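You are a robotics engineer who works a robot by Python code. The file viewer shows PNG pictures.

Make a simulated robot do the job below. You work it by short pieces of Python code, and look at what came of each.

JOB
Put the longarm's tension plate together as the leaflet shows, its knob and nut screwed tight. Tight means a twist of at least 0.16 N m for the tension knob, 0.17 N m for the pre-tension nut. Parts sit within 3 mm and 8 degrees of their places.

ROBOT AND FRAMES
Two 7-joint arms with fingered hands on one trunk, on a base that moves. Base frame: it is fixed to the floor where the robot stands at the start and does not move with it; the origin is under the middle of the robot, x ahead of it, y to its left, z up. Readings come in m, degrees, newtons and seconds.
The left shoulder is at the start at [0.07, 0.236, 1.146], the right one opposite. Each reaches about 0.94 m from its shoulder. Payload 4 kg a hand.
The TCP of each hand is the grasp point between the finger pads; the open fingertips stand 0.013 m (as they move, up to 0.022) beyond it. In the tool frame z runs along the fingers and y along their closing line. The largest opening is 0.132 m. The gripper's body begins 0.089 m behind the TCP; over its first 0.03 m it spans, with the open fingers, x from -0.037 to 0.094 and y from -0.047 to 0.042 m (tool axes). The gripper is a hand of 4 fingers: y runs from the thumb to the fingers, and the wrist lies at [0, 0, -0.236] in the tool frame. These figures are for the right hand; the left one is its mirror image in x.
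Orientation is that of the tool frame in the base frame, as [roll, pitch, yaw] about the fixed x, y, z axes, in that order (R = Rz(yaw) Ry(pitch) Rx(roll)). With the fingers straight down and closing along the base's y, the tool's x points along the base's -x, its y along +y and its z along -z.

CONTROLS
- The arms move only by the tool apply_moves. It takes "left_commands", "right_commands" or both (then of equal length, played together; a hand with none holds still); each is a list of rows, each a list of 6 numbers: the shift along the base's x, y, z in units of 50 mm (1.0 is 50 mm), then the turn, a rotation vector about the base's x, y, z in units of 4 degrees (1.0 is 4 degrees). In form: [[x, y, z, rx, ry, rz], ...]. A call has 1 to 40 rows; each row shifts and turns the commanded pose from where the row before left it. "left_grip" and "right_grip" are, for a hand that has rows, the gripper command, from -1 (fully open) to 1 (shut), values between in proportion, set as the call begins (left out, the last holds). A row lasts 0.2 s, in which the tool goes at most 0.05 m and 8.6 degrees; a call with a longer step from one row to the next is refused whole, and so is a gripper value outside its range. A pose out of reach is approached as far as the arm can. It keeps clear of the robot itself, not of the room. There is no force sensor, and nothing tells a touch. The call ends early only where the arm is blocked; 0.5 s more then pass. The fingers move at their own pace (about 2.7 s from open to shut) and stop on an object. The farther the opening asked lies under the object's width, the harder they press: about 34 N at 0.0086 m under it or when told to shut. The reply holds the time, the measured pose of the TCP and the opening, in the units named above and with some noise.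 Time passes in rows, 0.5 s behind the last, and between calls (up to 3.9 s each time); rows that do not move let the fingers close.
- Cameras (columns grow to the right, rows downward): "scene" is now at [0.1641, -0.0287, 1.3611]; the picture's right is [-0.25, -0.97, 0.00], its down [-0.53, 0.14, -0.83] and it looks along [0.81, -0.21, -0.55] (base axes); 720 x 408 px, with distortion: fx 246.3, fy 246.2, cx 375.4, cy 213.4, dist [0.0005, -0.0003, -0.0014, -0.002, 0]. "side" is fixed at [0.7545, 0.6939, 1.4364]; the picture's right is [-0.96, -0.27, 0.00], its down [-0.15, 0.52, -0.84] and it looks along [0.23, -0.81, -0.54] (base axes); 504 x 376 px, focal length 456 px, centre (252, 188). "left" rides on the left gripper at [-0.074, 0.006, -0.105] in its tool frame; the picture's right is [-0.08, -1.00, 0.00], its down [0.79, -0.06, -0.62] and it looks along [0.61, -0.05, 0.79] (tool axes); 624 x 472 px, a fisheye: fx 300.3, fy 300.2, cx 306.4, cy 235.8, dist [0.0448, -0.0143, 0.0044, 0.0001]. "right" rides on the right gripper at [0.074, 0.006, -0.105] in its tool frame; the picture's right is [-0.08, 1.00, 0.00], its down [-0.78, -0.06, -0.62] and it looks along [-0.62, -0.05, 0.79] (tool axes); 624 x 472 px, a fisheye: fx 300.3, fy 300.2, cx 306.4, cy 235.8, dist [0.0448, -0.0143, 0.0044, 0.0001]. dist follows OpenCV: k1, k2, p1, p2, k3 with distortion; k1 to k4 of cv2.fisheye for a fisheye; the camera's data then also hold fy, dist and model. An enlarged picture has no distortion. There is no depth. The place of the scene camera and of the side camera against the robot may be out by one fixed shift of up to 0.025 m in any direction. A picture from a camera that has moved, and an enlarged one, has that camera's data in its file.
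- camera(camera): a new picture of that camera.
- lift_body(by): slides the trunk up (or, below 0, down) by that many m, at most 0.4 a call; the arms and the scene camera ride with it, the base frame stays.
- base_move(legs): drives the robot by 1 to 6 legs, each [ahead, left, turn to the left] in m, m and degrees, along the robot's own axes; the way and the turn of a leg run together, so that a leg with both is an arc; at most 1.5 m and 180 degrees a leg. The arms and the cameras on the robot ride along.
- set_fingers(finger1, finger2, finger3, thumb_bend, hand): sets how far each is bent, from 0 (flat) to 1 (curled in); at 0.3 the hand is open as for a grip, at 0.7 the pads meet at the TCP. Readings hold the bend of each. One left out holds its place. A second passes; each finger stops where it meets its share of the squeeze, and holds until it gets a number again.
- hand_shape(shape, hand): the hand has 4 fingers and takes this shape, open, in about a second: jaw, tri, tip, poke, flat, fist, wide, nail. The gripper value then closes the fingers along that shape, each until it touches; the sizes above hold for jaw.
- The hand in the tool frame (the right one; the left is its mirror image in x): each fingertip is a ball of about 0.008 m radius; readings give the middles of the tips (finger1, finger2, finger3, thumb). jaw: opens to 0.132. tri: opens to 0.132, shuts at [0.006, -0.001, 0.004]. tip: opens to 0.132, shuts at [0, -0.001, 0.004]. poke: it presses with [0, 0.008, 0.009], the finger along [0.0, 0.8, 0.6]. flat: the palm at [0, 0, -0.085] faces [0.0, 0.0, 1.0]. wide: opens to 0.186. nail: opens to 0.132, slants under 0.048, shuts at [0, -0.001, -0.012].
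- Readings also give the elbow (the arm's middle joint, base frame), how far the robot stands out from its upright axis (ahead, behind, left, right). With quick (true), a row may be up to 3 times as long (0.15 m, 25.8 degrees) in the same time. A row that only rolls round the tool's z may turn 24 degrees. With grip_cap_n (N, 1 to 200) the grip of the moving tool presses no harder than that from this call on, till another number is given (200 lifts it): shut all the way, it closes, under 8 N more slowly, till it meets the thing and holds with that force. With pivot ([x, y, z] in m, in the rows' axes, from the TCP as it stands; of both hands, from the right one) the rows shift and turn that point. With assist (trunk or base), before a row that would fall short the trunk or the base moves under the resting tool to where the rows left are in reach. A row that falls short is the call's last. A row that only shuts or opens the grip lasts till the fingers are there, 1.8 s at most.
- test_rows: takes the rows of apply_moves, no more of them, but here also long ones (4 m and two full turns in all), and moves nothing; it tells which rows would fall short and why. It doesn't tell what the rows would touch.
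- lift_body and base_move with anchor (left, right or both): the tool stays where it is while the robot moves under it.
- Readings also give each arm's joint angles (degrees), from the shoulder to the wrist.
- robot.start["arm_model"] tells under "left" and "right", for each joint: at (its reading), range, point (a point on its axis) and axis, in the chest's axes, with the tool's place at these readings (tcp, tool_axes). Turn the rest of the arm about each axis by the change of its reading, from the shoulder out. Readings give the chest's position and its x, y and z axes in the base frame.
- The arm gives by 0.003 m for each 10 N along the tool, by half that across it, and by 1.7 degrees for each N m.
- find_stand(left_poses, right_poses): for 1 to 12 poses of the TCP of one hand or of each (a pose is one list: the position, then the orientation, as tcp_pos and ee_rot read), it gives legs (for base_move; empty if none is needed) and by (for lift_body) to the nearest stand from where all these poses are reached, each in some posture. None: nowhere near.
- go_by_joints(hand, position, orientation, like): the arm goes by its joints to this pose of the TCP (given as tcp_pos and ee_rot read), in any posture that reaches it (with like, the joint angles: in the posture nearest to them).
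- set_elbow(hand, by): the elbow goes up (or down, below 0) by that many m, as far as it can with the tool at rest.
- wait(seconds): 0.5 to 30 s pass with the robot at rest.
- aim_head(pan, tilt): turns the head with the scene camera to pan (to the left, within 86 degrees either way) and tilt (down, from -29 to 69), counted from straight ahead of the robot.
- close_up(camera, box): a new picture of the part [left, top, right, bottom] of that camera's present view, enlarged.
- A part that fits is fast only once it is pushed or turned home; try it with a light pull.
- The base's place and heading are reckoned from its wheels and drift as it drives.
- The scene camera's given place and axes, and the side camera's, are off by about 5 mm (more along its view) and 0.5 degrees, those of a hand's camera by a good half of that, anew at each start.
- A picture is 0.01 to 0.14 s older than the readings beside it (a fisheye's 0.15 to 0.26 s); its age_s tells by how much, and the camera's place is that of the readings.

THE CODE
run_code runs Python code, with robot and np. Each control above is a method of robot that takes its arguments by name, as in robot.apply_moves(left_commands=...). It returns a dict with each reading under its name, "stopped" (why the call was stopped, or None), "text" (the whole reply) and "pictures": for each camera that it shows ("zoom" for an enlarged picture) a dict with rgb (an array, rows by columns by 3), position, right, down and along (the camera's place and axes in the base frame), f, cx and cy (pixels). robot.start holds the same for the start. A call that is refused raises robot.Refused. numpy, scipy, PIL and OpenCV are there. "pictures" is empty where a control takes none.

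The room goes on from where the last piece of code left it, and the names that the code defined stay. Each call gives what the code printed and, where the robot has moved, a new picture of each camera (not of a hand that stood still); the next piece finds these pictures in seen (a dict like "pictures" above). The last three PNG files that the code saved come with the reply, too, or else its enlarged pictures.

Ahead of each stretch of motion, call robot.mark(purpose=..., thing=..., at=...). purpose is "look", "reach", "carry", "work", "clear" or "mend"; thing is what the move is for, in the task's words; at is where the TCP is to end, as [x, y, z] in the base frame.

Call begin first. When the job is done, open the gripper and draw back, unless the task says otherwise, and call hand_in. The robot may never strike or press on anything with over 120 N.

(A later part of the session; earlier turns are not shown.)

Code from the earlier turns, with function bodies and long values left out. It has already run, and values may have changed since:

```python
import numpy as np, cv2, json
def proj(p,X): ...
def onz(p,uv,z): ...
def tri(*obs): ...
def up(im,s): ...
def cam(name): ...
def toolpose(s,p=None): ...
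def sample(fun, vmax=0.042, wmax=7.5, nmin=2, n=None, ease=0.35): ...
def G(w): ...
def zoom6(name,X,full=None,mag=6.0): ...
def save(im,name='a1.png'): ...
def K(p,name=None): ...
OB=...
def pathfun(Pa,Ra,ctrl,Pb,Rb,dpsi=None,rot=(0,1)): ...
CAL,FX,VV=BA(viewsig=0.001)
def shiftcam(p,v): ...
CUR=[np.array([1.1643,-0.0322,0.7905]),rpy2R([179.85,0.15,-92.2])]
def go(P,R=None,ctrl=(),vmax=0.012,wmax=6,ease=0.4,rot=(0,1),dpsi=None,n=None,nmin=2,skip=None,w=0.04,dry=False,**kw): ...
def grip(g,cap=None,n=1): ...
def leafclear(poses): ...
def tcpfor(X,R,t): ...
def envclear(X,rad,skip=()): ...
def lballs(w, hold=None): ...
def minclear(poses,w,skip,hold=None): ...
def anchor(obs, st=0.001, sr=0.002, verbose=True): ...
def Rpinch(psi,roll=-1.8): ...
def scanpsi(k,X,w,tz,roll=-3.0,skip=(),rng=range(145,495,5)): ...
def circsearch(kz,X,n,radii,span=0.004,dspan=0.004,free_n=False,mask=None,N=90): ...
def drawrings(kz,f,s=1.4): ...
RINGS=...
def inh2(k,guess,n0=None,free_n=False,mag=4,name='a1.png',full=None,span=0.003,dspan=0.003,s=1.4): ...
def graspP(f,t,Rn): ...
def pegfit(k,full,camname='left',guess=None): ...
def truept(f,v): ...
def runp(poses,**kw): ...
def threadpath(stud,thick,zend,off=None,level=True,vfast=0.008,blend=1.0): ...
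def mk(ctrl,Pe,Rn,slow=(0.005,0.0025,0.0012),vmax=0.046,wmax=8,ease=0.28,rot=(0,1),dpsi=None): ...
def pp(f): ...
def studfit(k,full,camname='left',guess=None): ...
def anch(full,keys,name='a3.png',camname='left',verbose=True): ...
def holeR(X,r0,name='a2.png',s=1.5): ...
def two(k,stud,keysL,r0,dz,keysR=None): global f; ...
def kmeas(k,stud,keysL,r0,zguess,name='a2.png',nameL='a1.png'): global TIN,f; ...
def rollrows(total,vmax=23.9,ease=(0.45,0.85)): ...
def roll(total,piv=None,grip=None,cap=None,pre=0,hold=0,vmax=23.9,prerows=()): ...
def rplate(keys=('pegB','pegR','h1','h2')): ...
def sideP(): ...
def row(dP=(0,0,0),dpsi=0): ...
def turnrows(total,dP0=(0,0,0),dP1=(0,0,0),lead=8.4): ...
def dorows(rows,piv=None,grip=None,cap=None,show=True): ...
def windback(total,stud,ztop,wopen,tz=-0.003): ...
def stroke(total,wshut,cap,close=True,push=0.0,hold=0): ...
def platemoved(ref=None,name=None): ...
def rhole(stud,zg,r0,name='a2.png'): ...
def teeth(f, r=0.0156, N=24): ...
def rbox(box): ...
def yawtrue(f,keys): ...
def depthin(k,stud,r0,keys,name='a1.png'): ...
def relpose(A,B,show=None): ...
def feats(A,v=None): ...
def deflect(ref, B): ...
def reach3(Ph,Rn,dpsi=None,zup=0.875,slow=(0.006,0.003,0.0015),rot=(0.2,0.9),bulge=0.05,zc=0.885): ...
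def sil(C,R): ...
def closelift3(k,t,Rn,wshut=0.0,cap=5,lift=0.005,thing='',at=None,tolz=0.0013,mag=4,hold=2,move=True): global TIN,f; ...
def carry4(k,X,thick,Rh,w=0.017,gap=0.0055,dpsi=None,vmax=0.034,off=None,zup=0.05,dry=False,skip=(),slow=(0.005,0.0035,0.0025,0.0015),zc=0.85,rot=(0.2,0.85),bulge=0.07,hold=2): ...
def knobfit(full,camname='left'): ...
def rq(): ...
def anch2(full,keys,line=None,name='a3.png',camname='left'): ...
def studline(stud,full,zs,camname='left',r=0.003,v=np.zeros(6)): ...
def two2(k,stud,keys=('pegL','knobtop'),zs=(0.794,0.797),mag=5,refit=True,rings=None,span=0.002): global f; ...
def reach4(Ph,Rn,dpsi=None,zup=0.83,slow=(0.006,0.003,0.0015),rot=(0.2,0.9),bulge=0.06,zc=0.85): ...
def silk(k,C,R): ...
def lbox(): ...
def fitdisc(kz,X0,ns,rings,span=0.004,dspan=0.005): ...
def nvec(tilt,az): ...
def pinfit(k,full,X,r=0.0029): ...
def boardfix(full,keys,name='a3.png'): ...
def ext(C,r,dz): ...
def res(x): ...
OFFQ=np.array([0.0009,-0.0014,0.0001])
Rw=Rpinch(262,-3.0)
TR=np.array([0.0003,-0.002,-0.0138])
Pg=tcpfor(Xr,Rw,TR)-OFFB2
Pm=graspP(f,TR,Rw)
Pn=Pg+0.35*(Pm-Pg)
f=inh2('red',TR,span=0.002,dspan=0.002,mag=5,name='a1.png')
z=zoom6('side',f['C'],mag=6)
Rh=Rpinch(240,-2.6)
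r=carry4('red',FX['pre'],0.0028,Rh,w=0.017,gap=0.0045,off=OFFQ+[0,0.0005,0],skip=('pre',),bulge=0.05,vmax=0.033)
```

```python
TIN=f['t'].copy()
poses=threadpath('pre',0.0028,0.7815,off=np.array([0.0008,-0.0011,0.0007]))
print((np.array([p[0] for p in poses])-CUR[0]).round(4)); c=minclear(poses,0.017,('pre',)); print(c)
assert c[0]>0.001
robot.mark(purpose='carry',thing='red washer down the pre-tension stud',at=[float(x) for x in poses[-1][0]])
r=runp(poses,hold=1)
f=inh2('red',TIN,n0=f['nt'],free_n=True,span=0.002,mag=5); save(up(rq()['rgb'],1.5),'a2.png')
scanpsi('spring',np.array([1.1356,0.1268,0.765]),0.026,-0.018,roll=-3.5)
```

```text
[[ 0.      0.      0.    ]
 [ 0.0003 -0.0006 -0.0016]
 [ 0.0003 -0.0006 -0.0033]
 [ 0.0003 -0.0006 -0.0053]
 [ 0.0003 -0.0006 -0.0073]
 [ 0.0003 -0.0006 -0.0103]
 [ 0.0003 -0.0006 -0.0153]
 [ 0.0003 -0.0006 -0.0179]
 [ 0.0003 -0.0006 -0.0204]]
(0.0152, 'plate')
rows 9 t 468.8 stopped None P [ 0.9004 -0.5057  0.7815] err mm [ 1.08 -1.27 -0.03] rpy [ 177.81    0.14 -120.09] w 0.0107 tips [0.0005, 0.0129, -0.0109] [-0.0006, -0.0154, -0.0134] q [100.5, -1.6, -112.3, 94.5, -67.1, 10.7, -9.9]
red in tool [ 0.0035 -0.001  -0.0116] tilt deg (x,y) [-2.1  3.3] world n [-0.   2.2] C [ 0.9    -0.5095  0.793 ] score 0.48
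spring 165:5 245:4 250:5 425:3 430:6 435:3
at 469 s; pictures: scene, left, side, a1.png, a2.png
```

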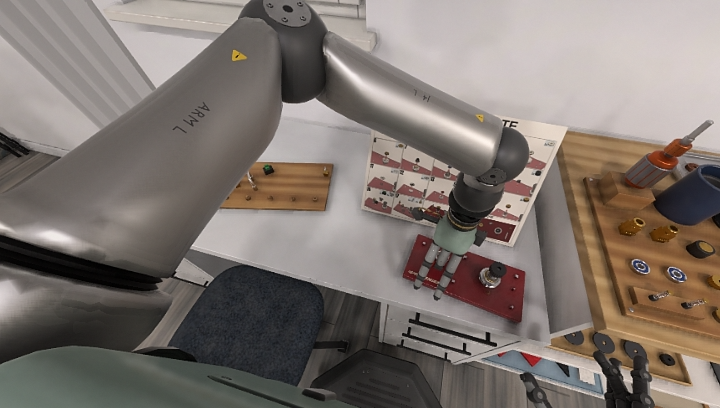

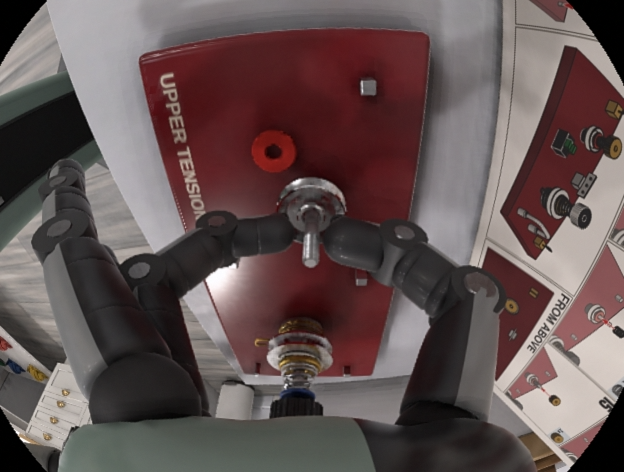

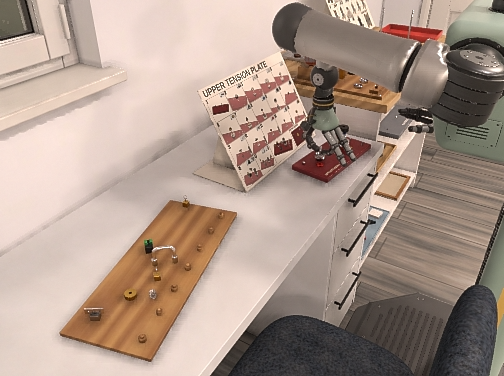

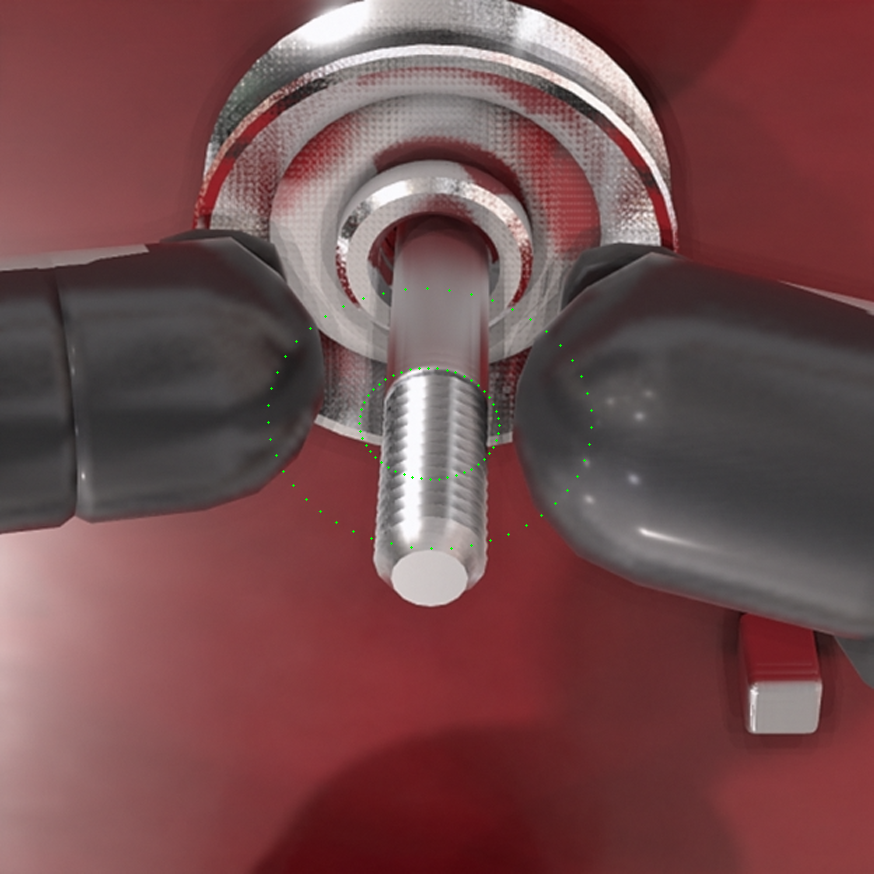

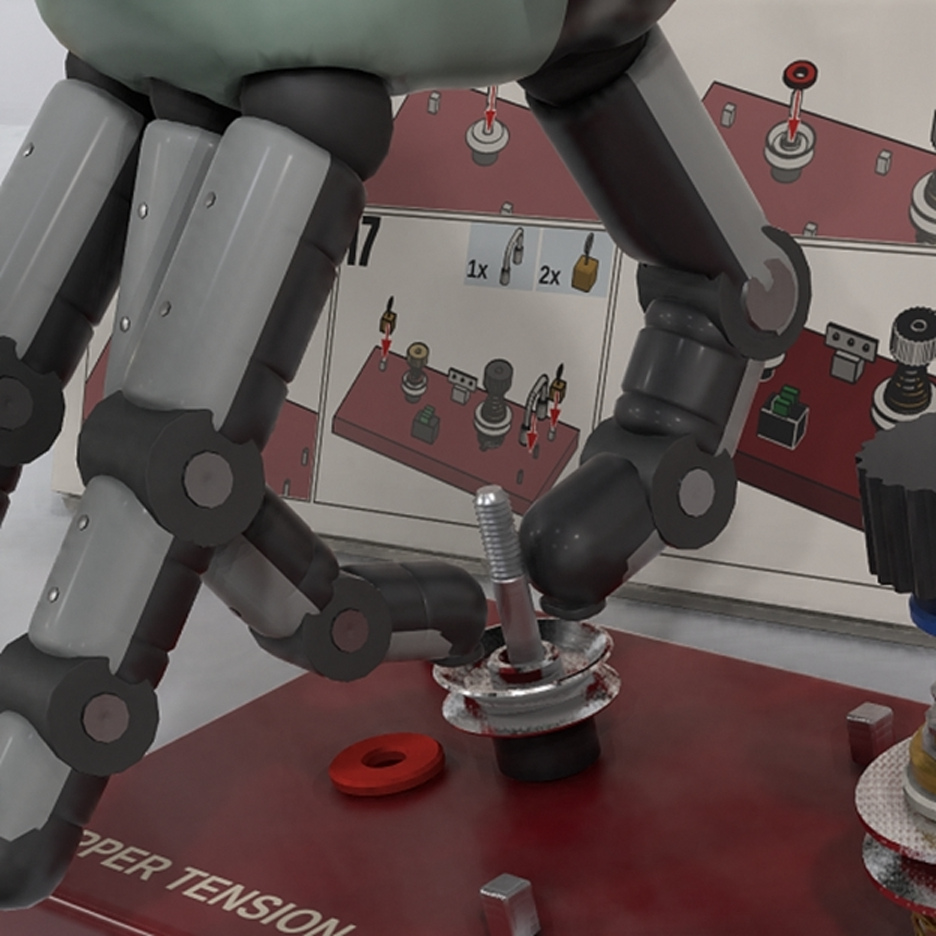

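```python
full=cam('left'); Pt,Rt=toolpose('left',full)
v=anch2(full,('pegL',),('pre',(0.794,0.797)))
X0=onz(full,(274,152),0.7643) ; print(X0)
z=zoom6('left',X0,full,6); kz=K(z)
fr=circsearch(kz,X0,np.array([0,0,1.]),RINGS['red'],span=0.003,dspan=0.002); print(fr['C'],fr['score'], 'true',truept(dict(fr,P=Pt,R=Rt,kz=kz,full=full),v))
save(drawrings(kz,fr,1.4),'a1.png')
k2=rq(); X2=onz(k2,(387/1.5,758/1.5),0.7643); f2=circsearch(k2,X2,np.array([0,0,1.]),RINGS['red'],span=0.002,dspan=0.0005); print('right',f2['C'])
Xk,e=tri((shiftcam(kz,v),proj(kz,fr['C'])),(k2,proj(k2,f2['C']))); print(Xk,e)
save(drawrings(k2,f2,1.5),'a2.png')
```

```text
anchor [ 0.45 -0.18 -0.02] [0.   0.   0.01] res [0.4 0.1]
[ 0.8975 -0.4772  0.7643]
[ 0.8953 -0.4792  0.7634] 0.8569101865183054 true [ 0.8957 -0.4793  0.7634]
right [ 0.8944 -0.4801  0.764 ]
[ 0.8957 -0.4793  0.7633] [0.0, 0.0]
at 469 s; pictures: a3.png, a1.png, a2.png
```

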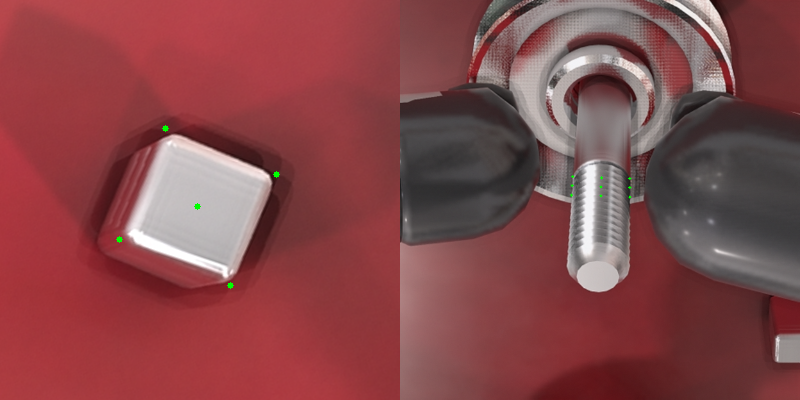

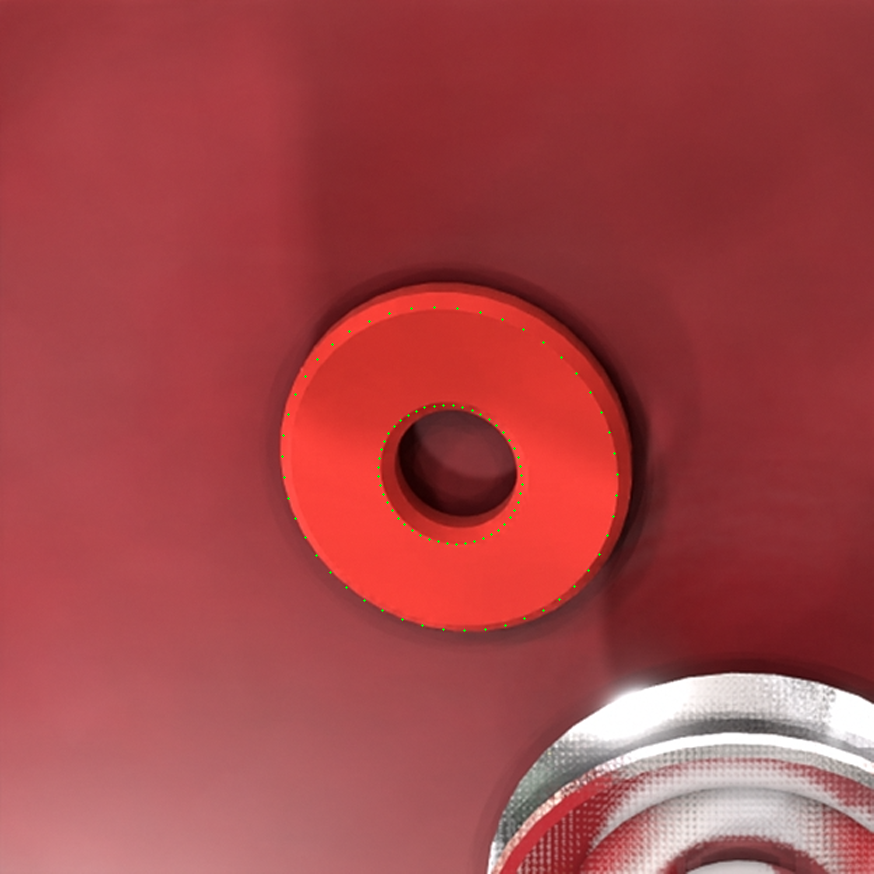

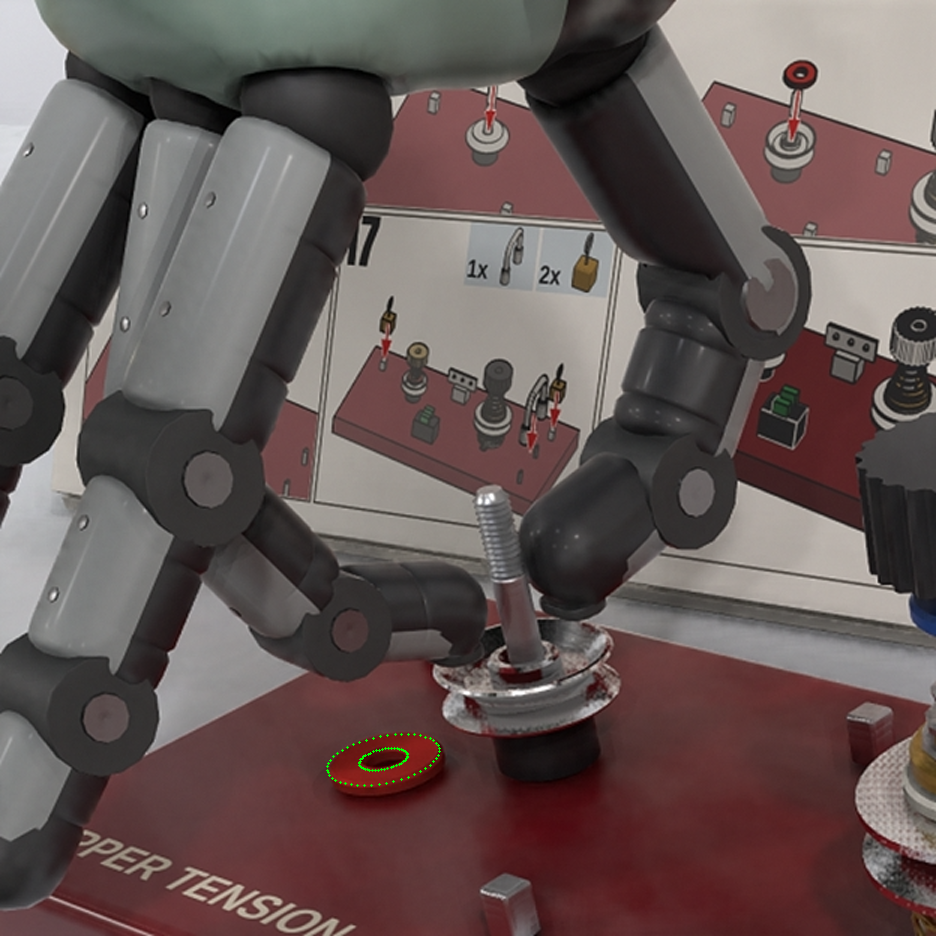

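```python
sf=studfit('pre',full,'left'); 
v=anchor([(sf['kz'],sf['uv'],FX['pre'],0.0001)]+[(p['kz'],p['uv'],FX['pegL'],0.0003) for p in [pegfit('pegL',full,'left')]],st=0.002,sr=0.0015,verbose=True)
for zz in (0.8081,0.7815+0.0135):
    print('stud in tool',Rt.T@(np.r_[FX['pre'][:2],zz]-(Pt+v[:3])))
print('true-cmd',(Pt+v[:3]-CUR[0])*1e3)
save(sf['vis'],'a1.png')
XR=np.array([0.8957,-0.4793,0.7638])
OB['pre']=[(FX['pre'][0],FX['pre'][1],0.003,0.8081),(FX['pre'][0],FX['pre'][1],0.0158,0.783)]
for psi in range(80,425,5):
    R=Rpinch(psi,0.5); P=tcpfor(XR,R,[0,-0.001,-0.0053]); B=lballs(0.032)
    c=envclear(P+B[:,:3]@R.T,B[:,3],('plate','desk')); 
    if c[0]>0.002: print(psi,c,leafclear([(P,R)]),end='; ')
```

```text
anchor [ 0.43 -0.27 -1.06] [-0. -0. -0.] res [0.1 0.2]
stud in tool [ 0.0007 -0.0005 -0.0277]
stud in tool [ 0.0007 -0.001  -0.0146]
true-cmd [ 1.5113 -1.5383 -1.0841]
80 (0.0043, 'pre') 0.01; 125 (0.0035, 'pegL') 0.031; 260 (0.0037, 'pre') 0.07; 265 (0.0033, 'pegL') 0.07; 305 (0.0043, 'pre') 0.084; 310 (0.0024, 'pre') 0.086;
at 469 s; pictures: a1.png
```

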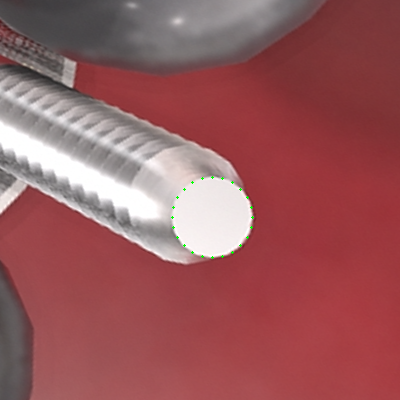

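```python
Rw=Rpinch(263,1.2); TRF=np.array([0.0003,-0.0012,-0.0055])
OFFR=np.array([0.0012,-0.0012,-0.0004])
Pg=tcpfor(XR,Rw,TRF)-OFFR; print(Pg)
Ph=Pg+[0,0.0005,0.007]
d=np.array([np.cos(np.radians(62)),np.sin(np.radians(62)),0])
c1=CUR[0]+[0,0,0.004]; c2=CUR[0]+d*0.022+[0,0,0.006]; c3=np.r_[Ph[:2],0.786]
poses=sample(pathfun(CUR[0],CUR[1],[c1,c2,c3,np.r_[Ph[:2],0.775]],Ph,Rw,rot=(0.1,0.7)),vmax=0.009,wmax=5,ease=0.3)
print(len(poses)); 
for P,R in poses:
    B=lballs(0.029); print(P.round(4),envclear(P+B[:,:3]@R.T,B[:,3],('plate','desk')))
```

```text
[ 0.8935 -0.4777  0.7587]
11
[ 0.8994 -0.5044  0.7815] (-0.0, 'pre')
[ 0.9    -0.503   0.7832] (0.0014, 'pre')
[ 0.9012 -0.4987  0.7846] (0.0029, 'pre')
[ 0.9016 -0.4942  0.7852] (0.0041, 'pre')
[ 0.9013 -0.4902  0.7851] (0.0052, 'pre')
[ 0.9004 -0.4866  0.7845] (0.0062, 'pre')
[ 0.8989 -0.4833  0.7832] (0.007, 'pre')
[ 0.8961 -0.4794  0.7794] (0.0069, 'pre')
[ 0.8939 -0.4774  0.7729] (0.0052, 'pre')
[ 0.8935 -0.4772  0.7681] (0.0051, 'pre')
[ 0.8935 -0.4772  0.7657] (0.0051, 'pre')
at 469 s; pictures: none, as the robot has not moved
```

```python
robot.mark(purpose='mend',thing='red washer (pick it off the plate with the nails)',at=[float(x) for x in Pg])
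r=runp(poses,hold=1,grip=G(0.027))
f=inh2('red',TRF+[0,0,0.007],span=0.003,dspan=0.002,mag=4,name='a1.png')
print('to grasp',((graspP(f,TRF,Rw)-Pg)*1e3).round(1))
save(up(rq()['rgb'],1.5),'a2.png')
```

```text
rows 11 t 471.1 stopped None P [ 0.8944 -0.4791  0.7643] err mm [ 0.9  -1.97 -1.37] rpy [-178.7     0.51  -97.04] w 0.0255 tips [0.0, 0.0221, -0.0109] [0.0003, -0.0229, -0.0124] q [97.0, 2.9, -110.7, 101.9, -69.4, 1.4, 15.6]
red in tool [ 0.0007 -0.0026  0.0036] tilt deg (x,y) [-0.5 -1.3] world n [0. 0.] C [ 0.8969 -0.4801  0.7608] score 0.91
to grasp [ 1.5 -0.  -2. ]
at 471 s; pictures: scene, left, side, a1.png, a2.png
```

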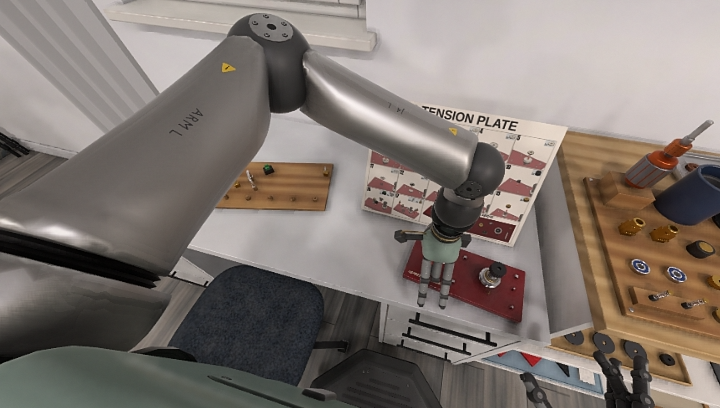

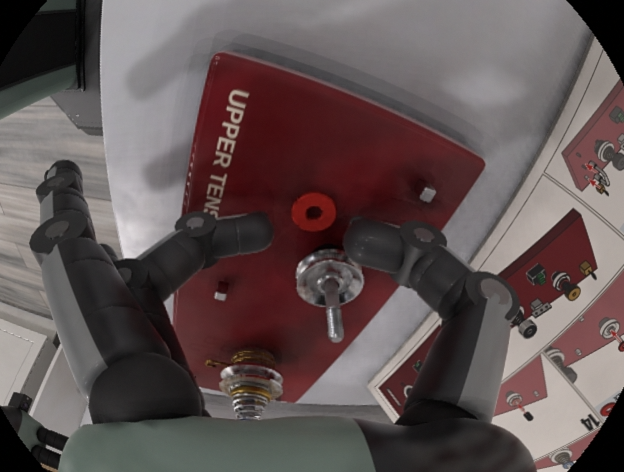

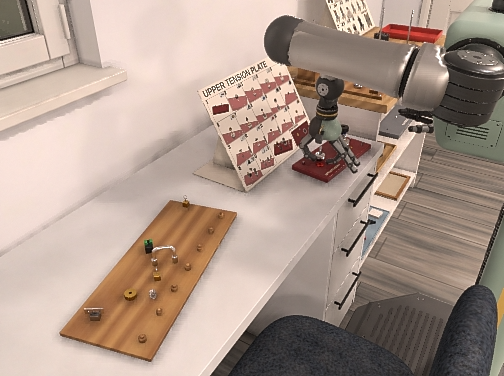

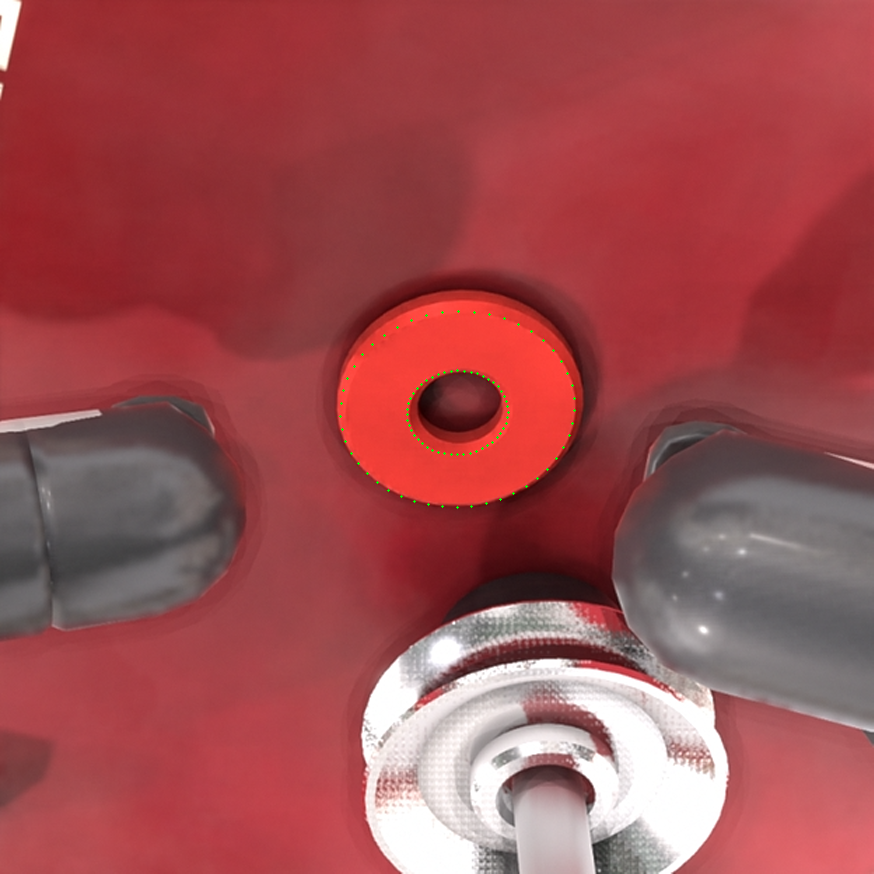

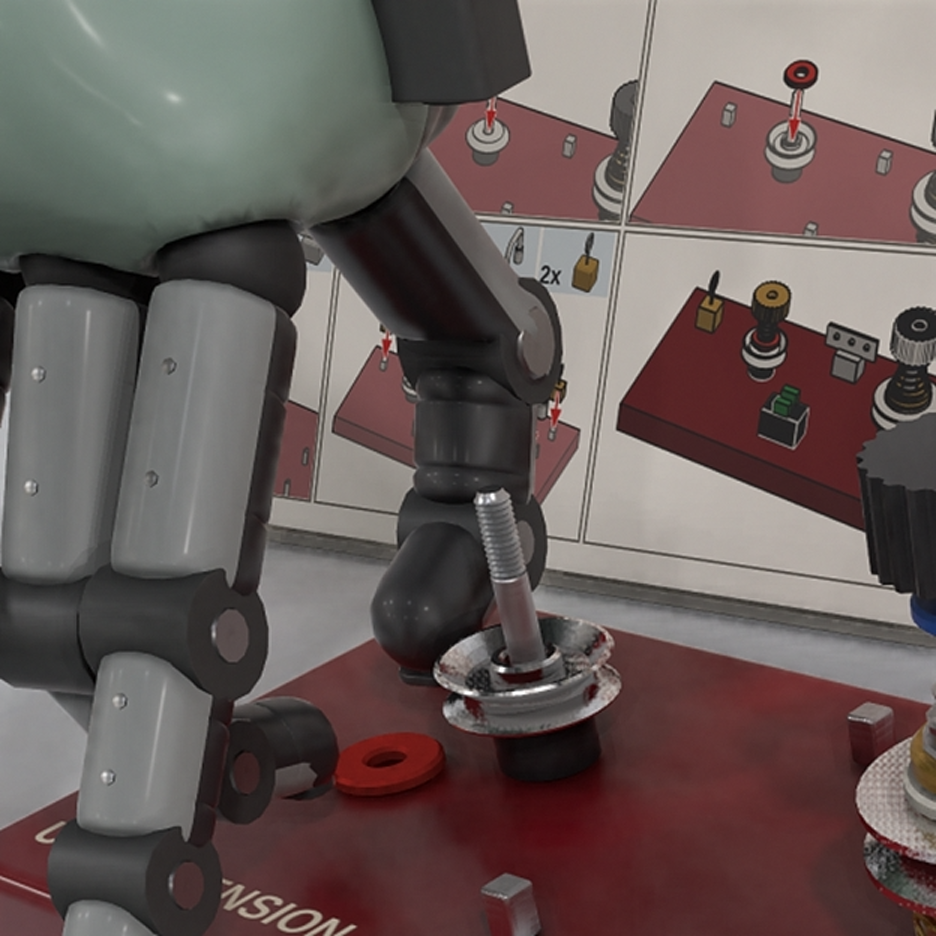

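```python
def toolfix(keys=('pre','pegL'),name='a3.png'):
    full=cam('left'); Pt,Rt=toolpose('left',full)
    v=anch2(full,keys,None,name=name)
    return full,Pt,Rt,v
full,Pt,Rt,v=toolfix(('pre','pegL','pegF'))
print('true-cmd',((Pt+v[:3]-CUR[0])*1e3).round(2))
f=inh2('red',[0,-0.0026,0.0015],span=0.002,dspan=0.003,mag=6,full=full,name='a1.png')
X=onz(shiftcam(f['kz'],v),proj(f['kz'],f['C']),0.7638); print(X,'in tool',Rt.T@(X-Pt-v[:3]))
```

```text
anchor [-0.82 -0.19  1.5 ] [-0.03  0.03  0.03] res [1.3 0.7 2.1]
true-cmd [ 0.09 -2.16  0.14]
red in tool [ 0.0012 -0.0027  0.0043] tilt deg (x,y) [-0.5 -1.3] world n [0. 0.] C [ 0.897  -0.4806  0.76  ] score 0.79
[ 0.8961 -0.4794  0.7638] in tool [-0.0002 -0.0025  0.0021]
at 471 s; pictures: a3.png, a1.png
```

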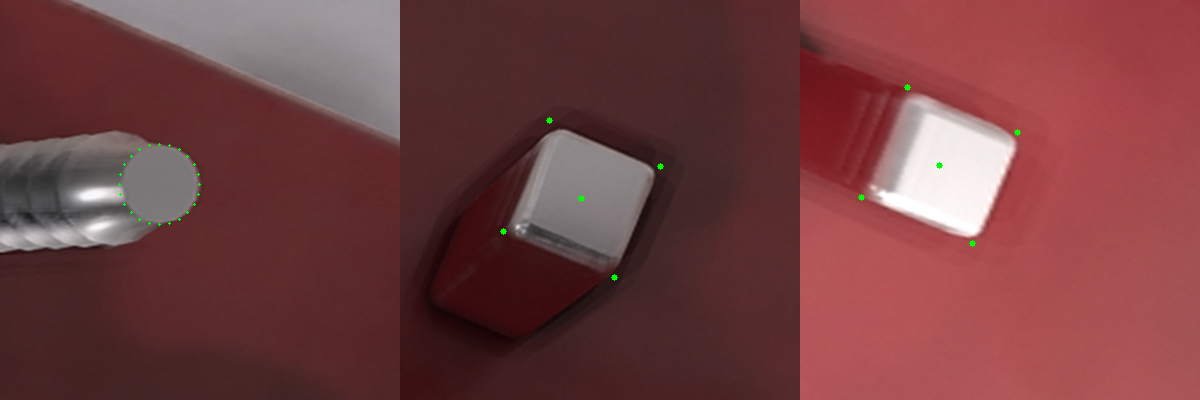

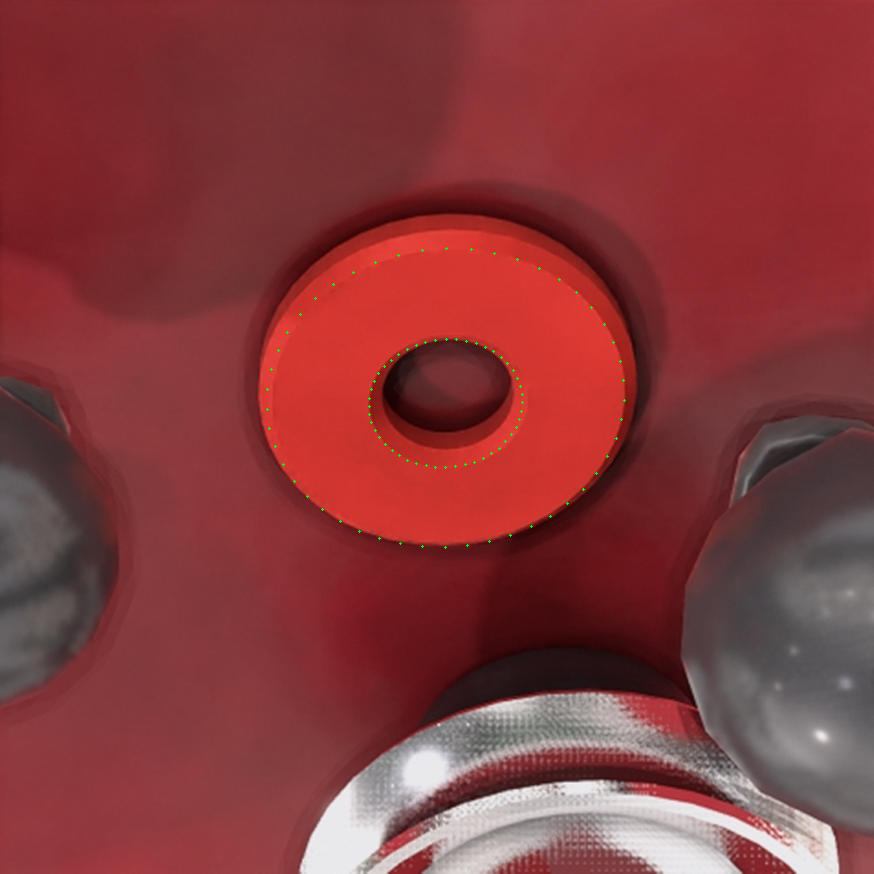

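```python
RINGS['red']=[(0.0094,0,1),(0.00404,0,0.7)]
Pn=CUR[0]+Rt@np.array([-0.0004,-0.0012,0]); Pn[2]=0.7573
r=go(Pn,ctrl=[np.r_[Pn[:2],CUR[0][2]-0.003]],vmax=0.004,hold=1)
f=inh2('red',TRF,span=0.002,dspan=0.002,mag=5,name='a3.png',s=1)
print(r['left_fingertips'])
if abs(f['t'][0]-0.0002)<0.0012 and abs(f['t'][1]+0.001)<0.002:
    r=grip(G(0.0095),cap=5,n=2); print(r['left_fingertips'])
    f=inh2('red',f['t'],free_n=True,span=0.002,dspan=0.002,mag=5,name='a1.png')
save(up(rq()['rgb'],1.5),'a2.png')
```

```text
rows 5 t 472.2 stopped None P [ 0.8958 -0.4777  0.7576] err mm [ 1.13 -0.78  0.26] rpy [-178.7     0.31  -97.03] w 0.0255 tips [0.0, 0.0221, -0.0109] [0.0003, -0.0229, -0.0124] q [96.2, 2.7, -111.3, 101.2, -68.9, 0.8, 15.1]
red in tool [ 0.0006 -0.0009 -0.0057] tilt deg (x,y) [-0.3 -1.3] world n [0. 0.] C [ 0.8965 -0.4784  0.7632] score 0.88
[[-0.023, 0.1024, -0.0129], [0.0, 0.0221, -0.0109], [0.0229, 0.1011, -0.011], [0.0003, -0.0229, -0.0124]]
t 474.1 stopped None w 0.0131 tips [0.0001, 0.0138, -0.0111] [-0.0003, -0.0171, -0.0126] [0.8943, -0.4801, 0.7582] [-178.5, 0.4, -96.9]
[[-0.0232, 0.087, -0.0004], [0.0001, 0.0138, -0.0111], [0.0225, 0.0903, -0.0026], [-0.0003, -0.0171, -0.0126]]
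red in tool [-0.0008 -0.0014 -0.0066] tilt deg (x,y) [ 0.5 -1.1] world n [-0.3 -0.8] C [ 0.8973 -0.477   0.7646] score 0.8
at 474 s; pictures: scene, left, side, a3.png, a1.png, a2.png
```

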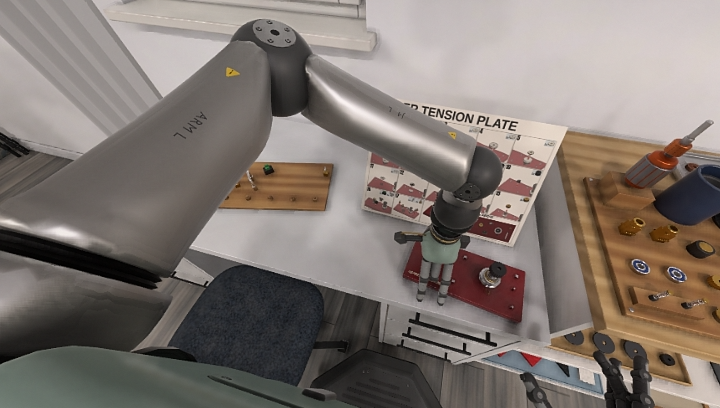

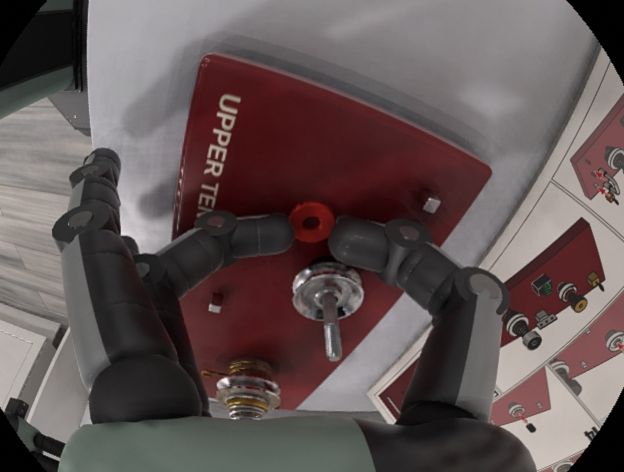

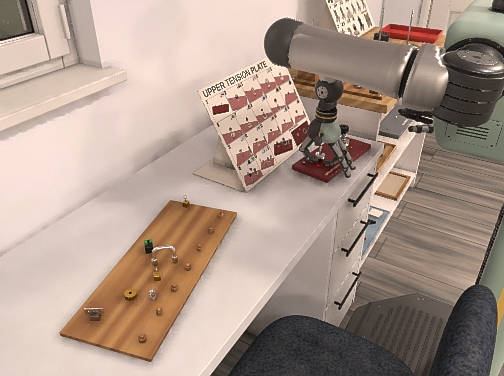

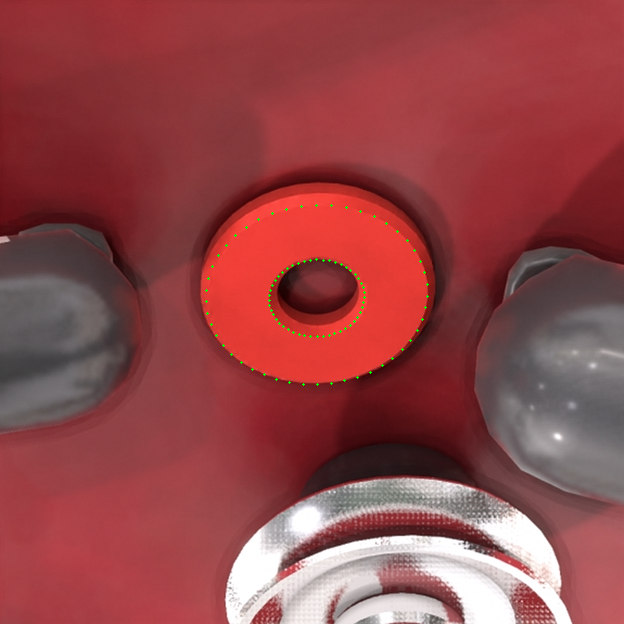

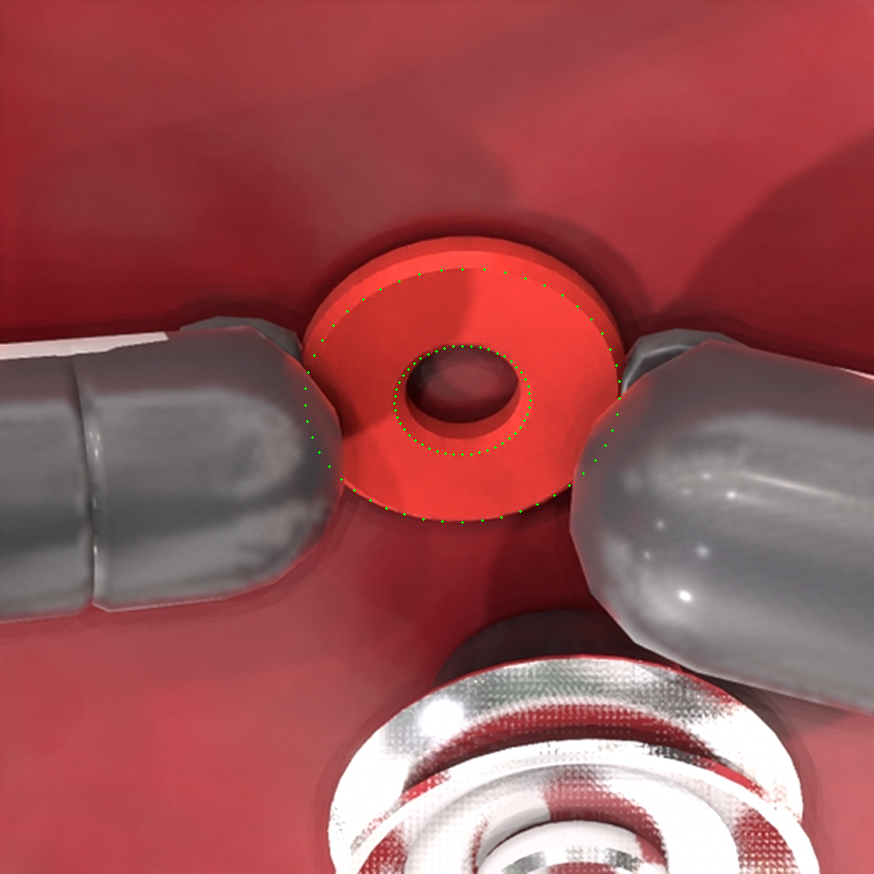

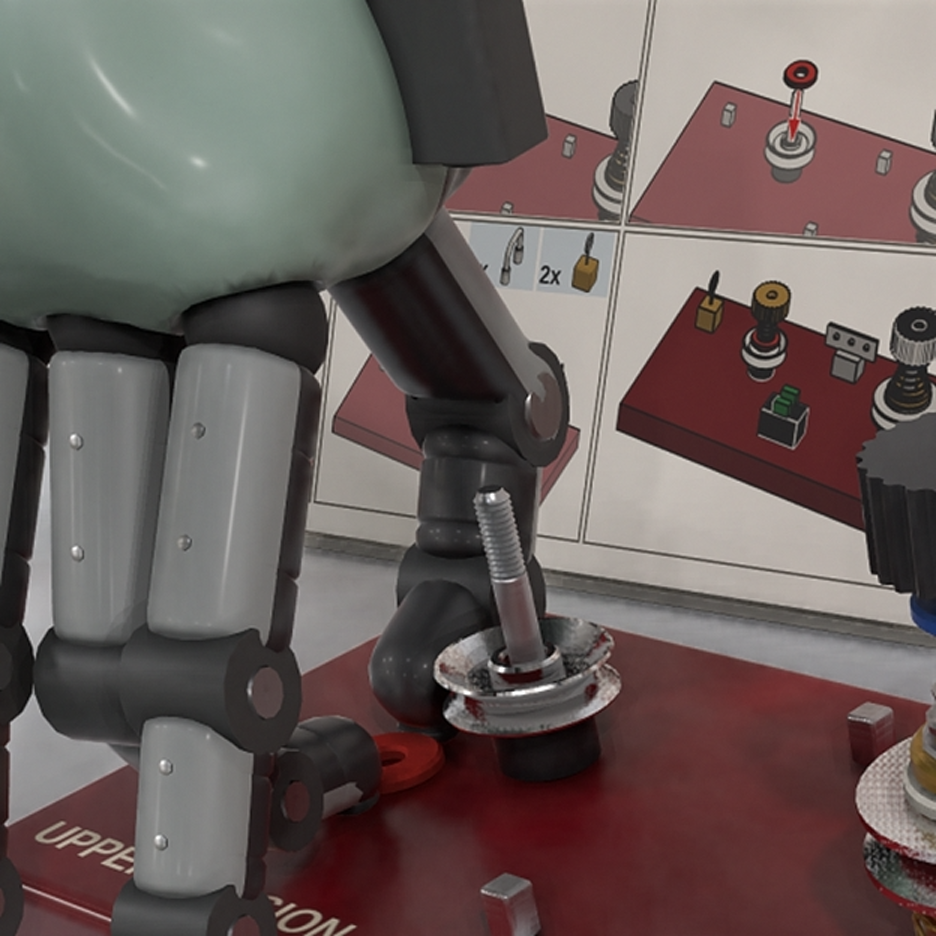

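```python
p1=pp(f)
robot.mark(purpose='carry',thing='red washer to the pre-tension stud',at=[0.9019,-0.5074,0.81])
r=go(CUR[0]+[0,0.0007,0.007],nmin=3,hold=1)
f=inh2('red',f['t'],n0=f['nt'],free_n=True,span=0.003,dspan=0.003,mag=6); print(p1,pp(f))
save(up(rq()['rgb'],1.5),'a2.png')
```

```text
rows 4 t 475.4 stopped None P [ 0.8958 -0.4766  0.7641] err mm [ 1.06 -0.43 -0.18] rpy [-178.73    0.34  -97.05] w 0.0127 tips [0.0001, 0.0138, -0.0111] [-0.0003, -0.0171, -0.0126] q [96.9, 3.2, -110.6, 101.9, -69.5, 1.4, 15.3]
red in tool [-0.0002 -0.0013 -0.0056] tilt deg (x,y) [-0.1 -1.3] world n [-0.  -0.2] C [ 0.897  -0.4766  0.7697] score 0.76
3.407670837085854 3.276352268910233
at 475 s; pictures: scene, left, side, a1.png, a2.png
```

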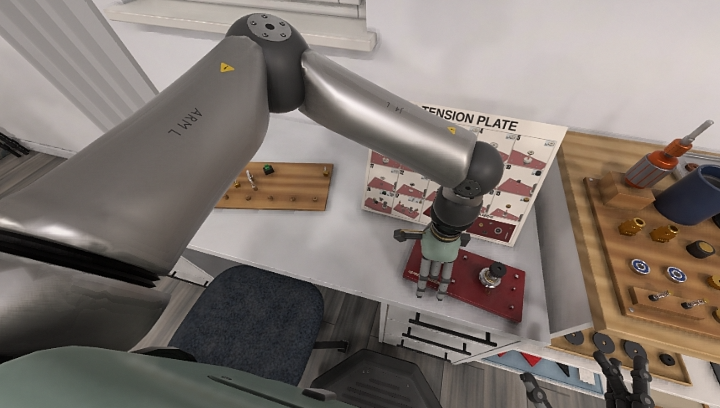

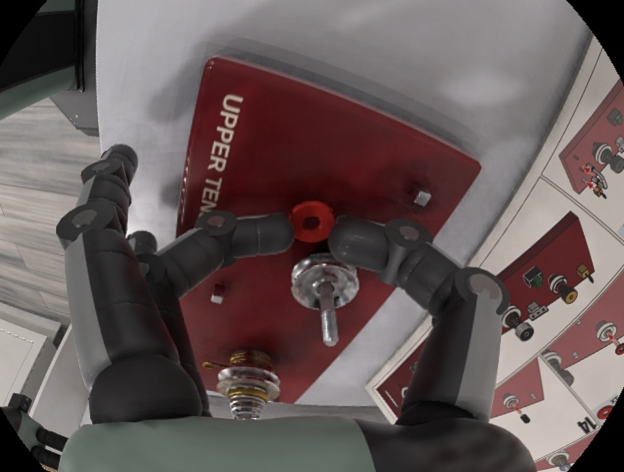

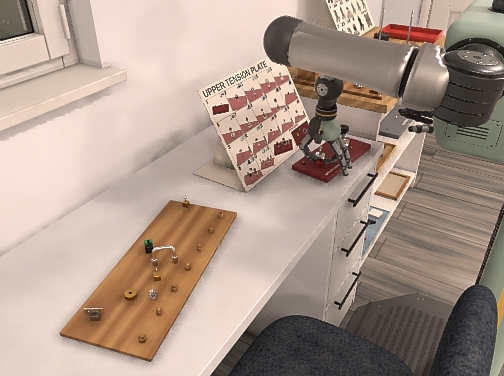

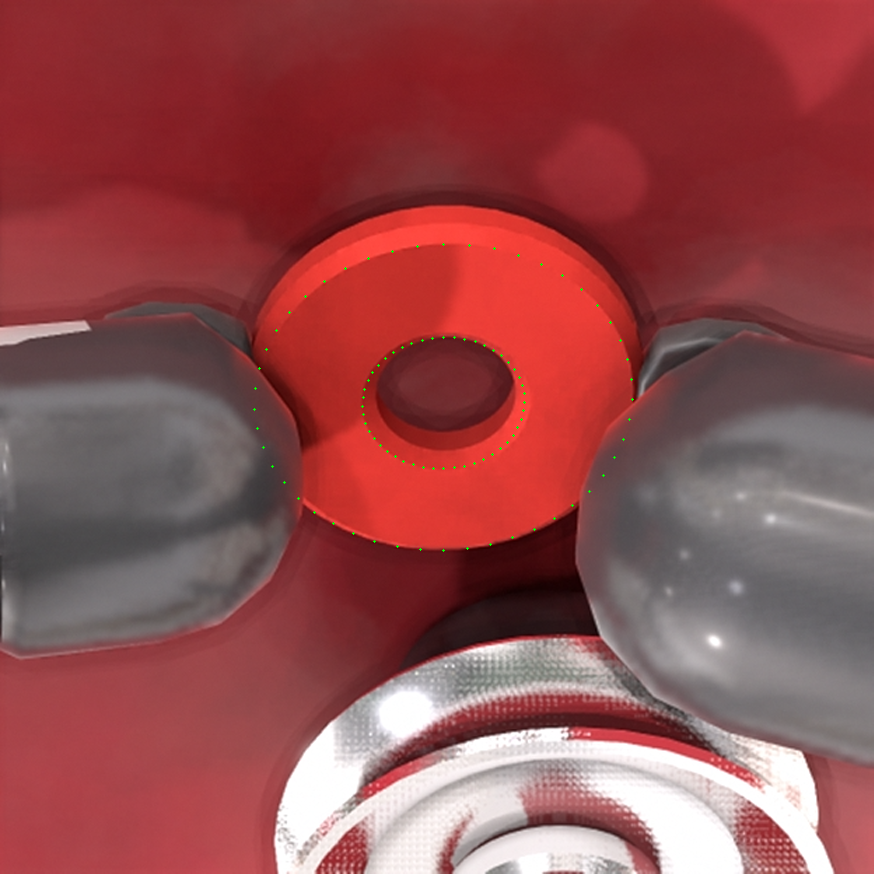

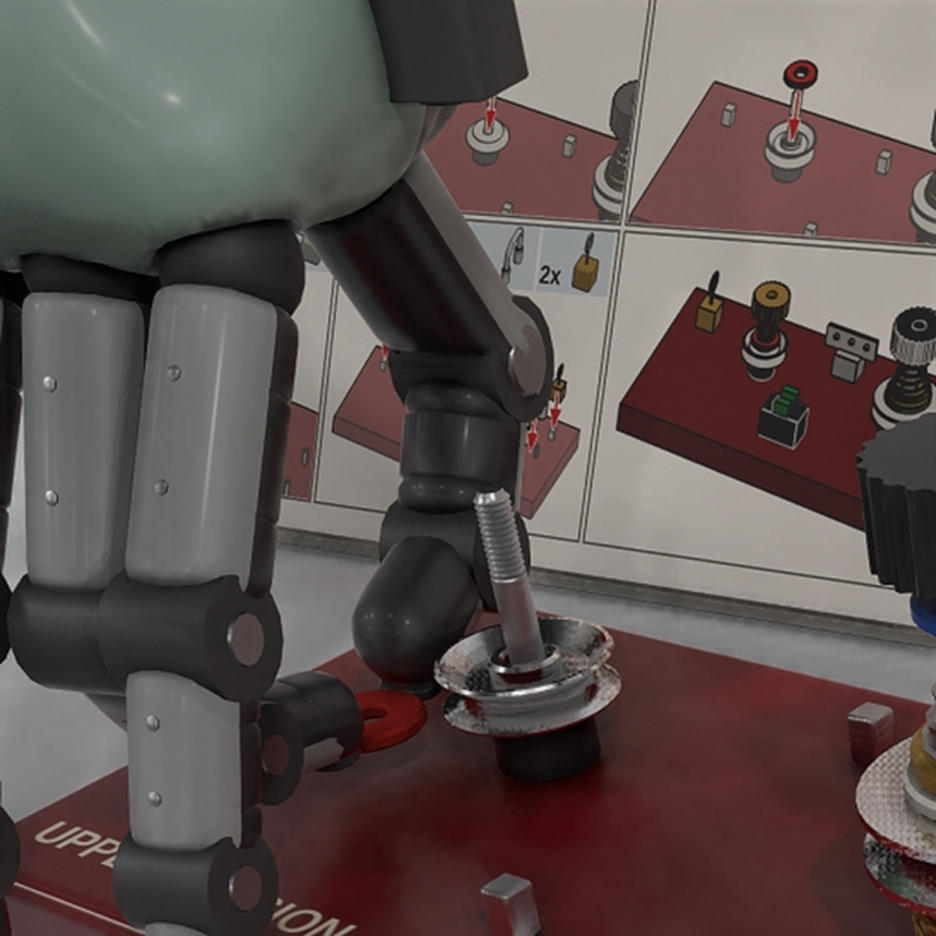

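```python
TIN=f['t'].copy()
Rh=Rpinch(240,1.2)
OFFQ=np.array([0.0011,-0.0015,0.0001])
Pe=tcpfor(FX['pre']+[0,0,0.0024+0.0025],Rh,TIN)-OFFQ
P0=CUR[0]
poses=mk([np.r_[P0[:2],0.80],np.r_[P0[:2],0.822],np.r_[Pe[:2],0.826]],Pe,Rh,slow=(0.003,0.002,0.001),vmax=0.016,wmax=6,ease=0.3,rot=(0.35,0.9))
print(np.array([p[0] for p in poses]).round(3)); c=minclear(poses[1:-3],0.015,()); print(c)
assert c[0]>0.001
r=runp(poses,hold=2)
a,b=two2('red','pre',zs=None,mag=6)
```

```text
[[ 0.895 -0.476  0.764]
 [ 0.895 -0.476  0.769]
 [ 0.895 -0.476  0.777]
 [ 0.895 -0.477  0.79 ]
 [ 0.895 -0.48   0.804]
 [ 0.896 -0.486  0.814]
 [ 0.897 -0.49   0.817]
 [ 0.898 -0.495  0.819]
 [ 0.899 -0.499  0.82 ]
 [ 0.899 -0.504  0.817]
 [ 0.9   -0.506  0.813]
 [ 0.9   -0.506  0.81 ]
 [ 0.9   -0.506  0.808]
 [ 0.9   -0.506  0.807]]
(0.0044, 'pre')
rows 15 t 478.5 stopped None P [ 0.9011 -0.5067  0.807 ] err mm [ 1.5  -1.22 -0.35] rpy [-178.91    0.2  -120.08] w 0.0127 tips [0.0001, 0.0138, -0.0111] [-0.0003, -0.0171, -0.0126] q [105.8, -1.1, -112.6, 99.4, -65.0, 10.7, -5.7]
red in tool [-0.0003 -0.0014 -0.0058] tilt deg (x,y) [-0.2 -1.1] world n [-0. -0.] C [ 0.9023 -0.5071  0.8128] score 0.73
anchor [ 0.55 -0.41  0.4 ] [-0.    0.01  0.02] res [0.2 0.3]
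left [ 1.01 -0.11  5.03] both [ 1.75 -2.56  4.57] [0.0021, 0.0021] p 3.32 OFF [ 2.43 -2.89 -0.17]
at 479 s; pictures: scene, left, side, a1.png, a3.png, a2.png
```

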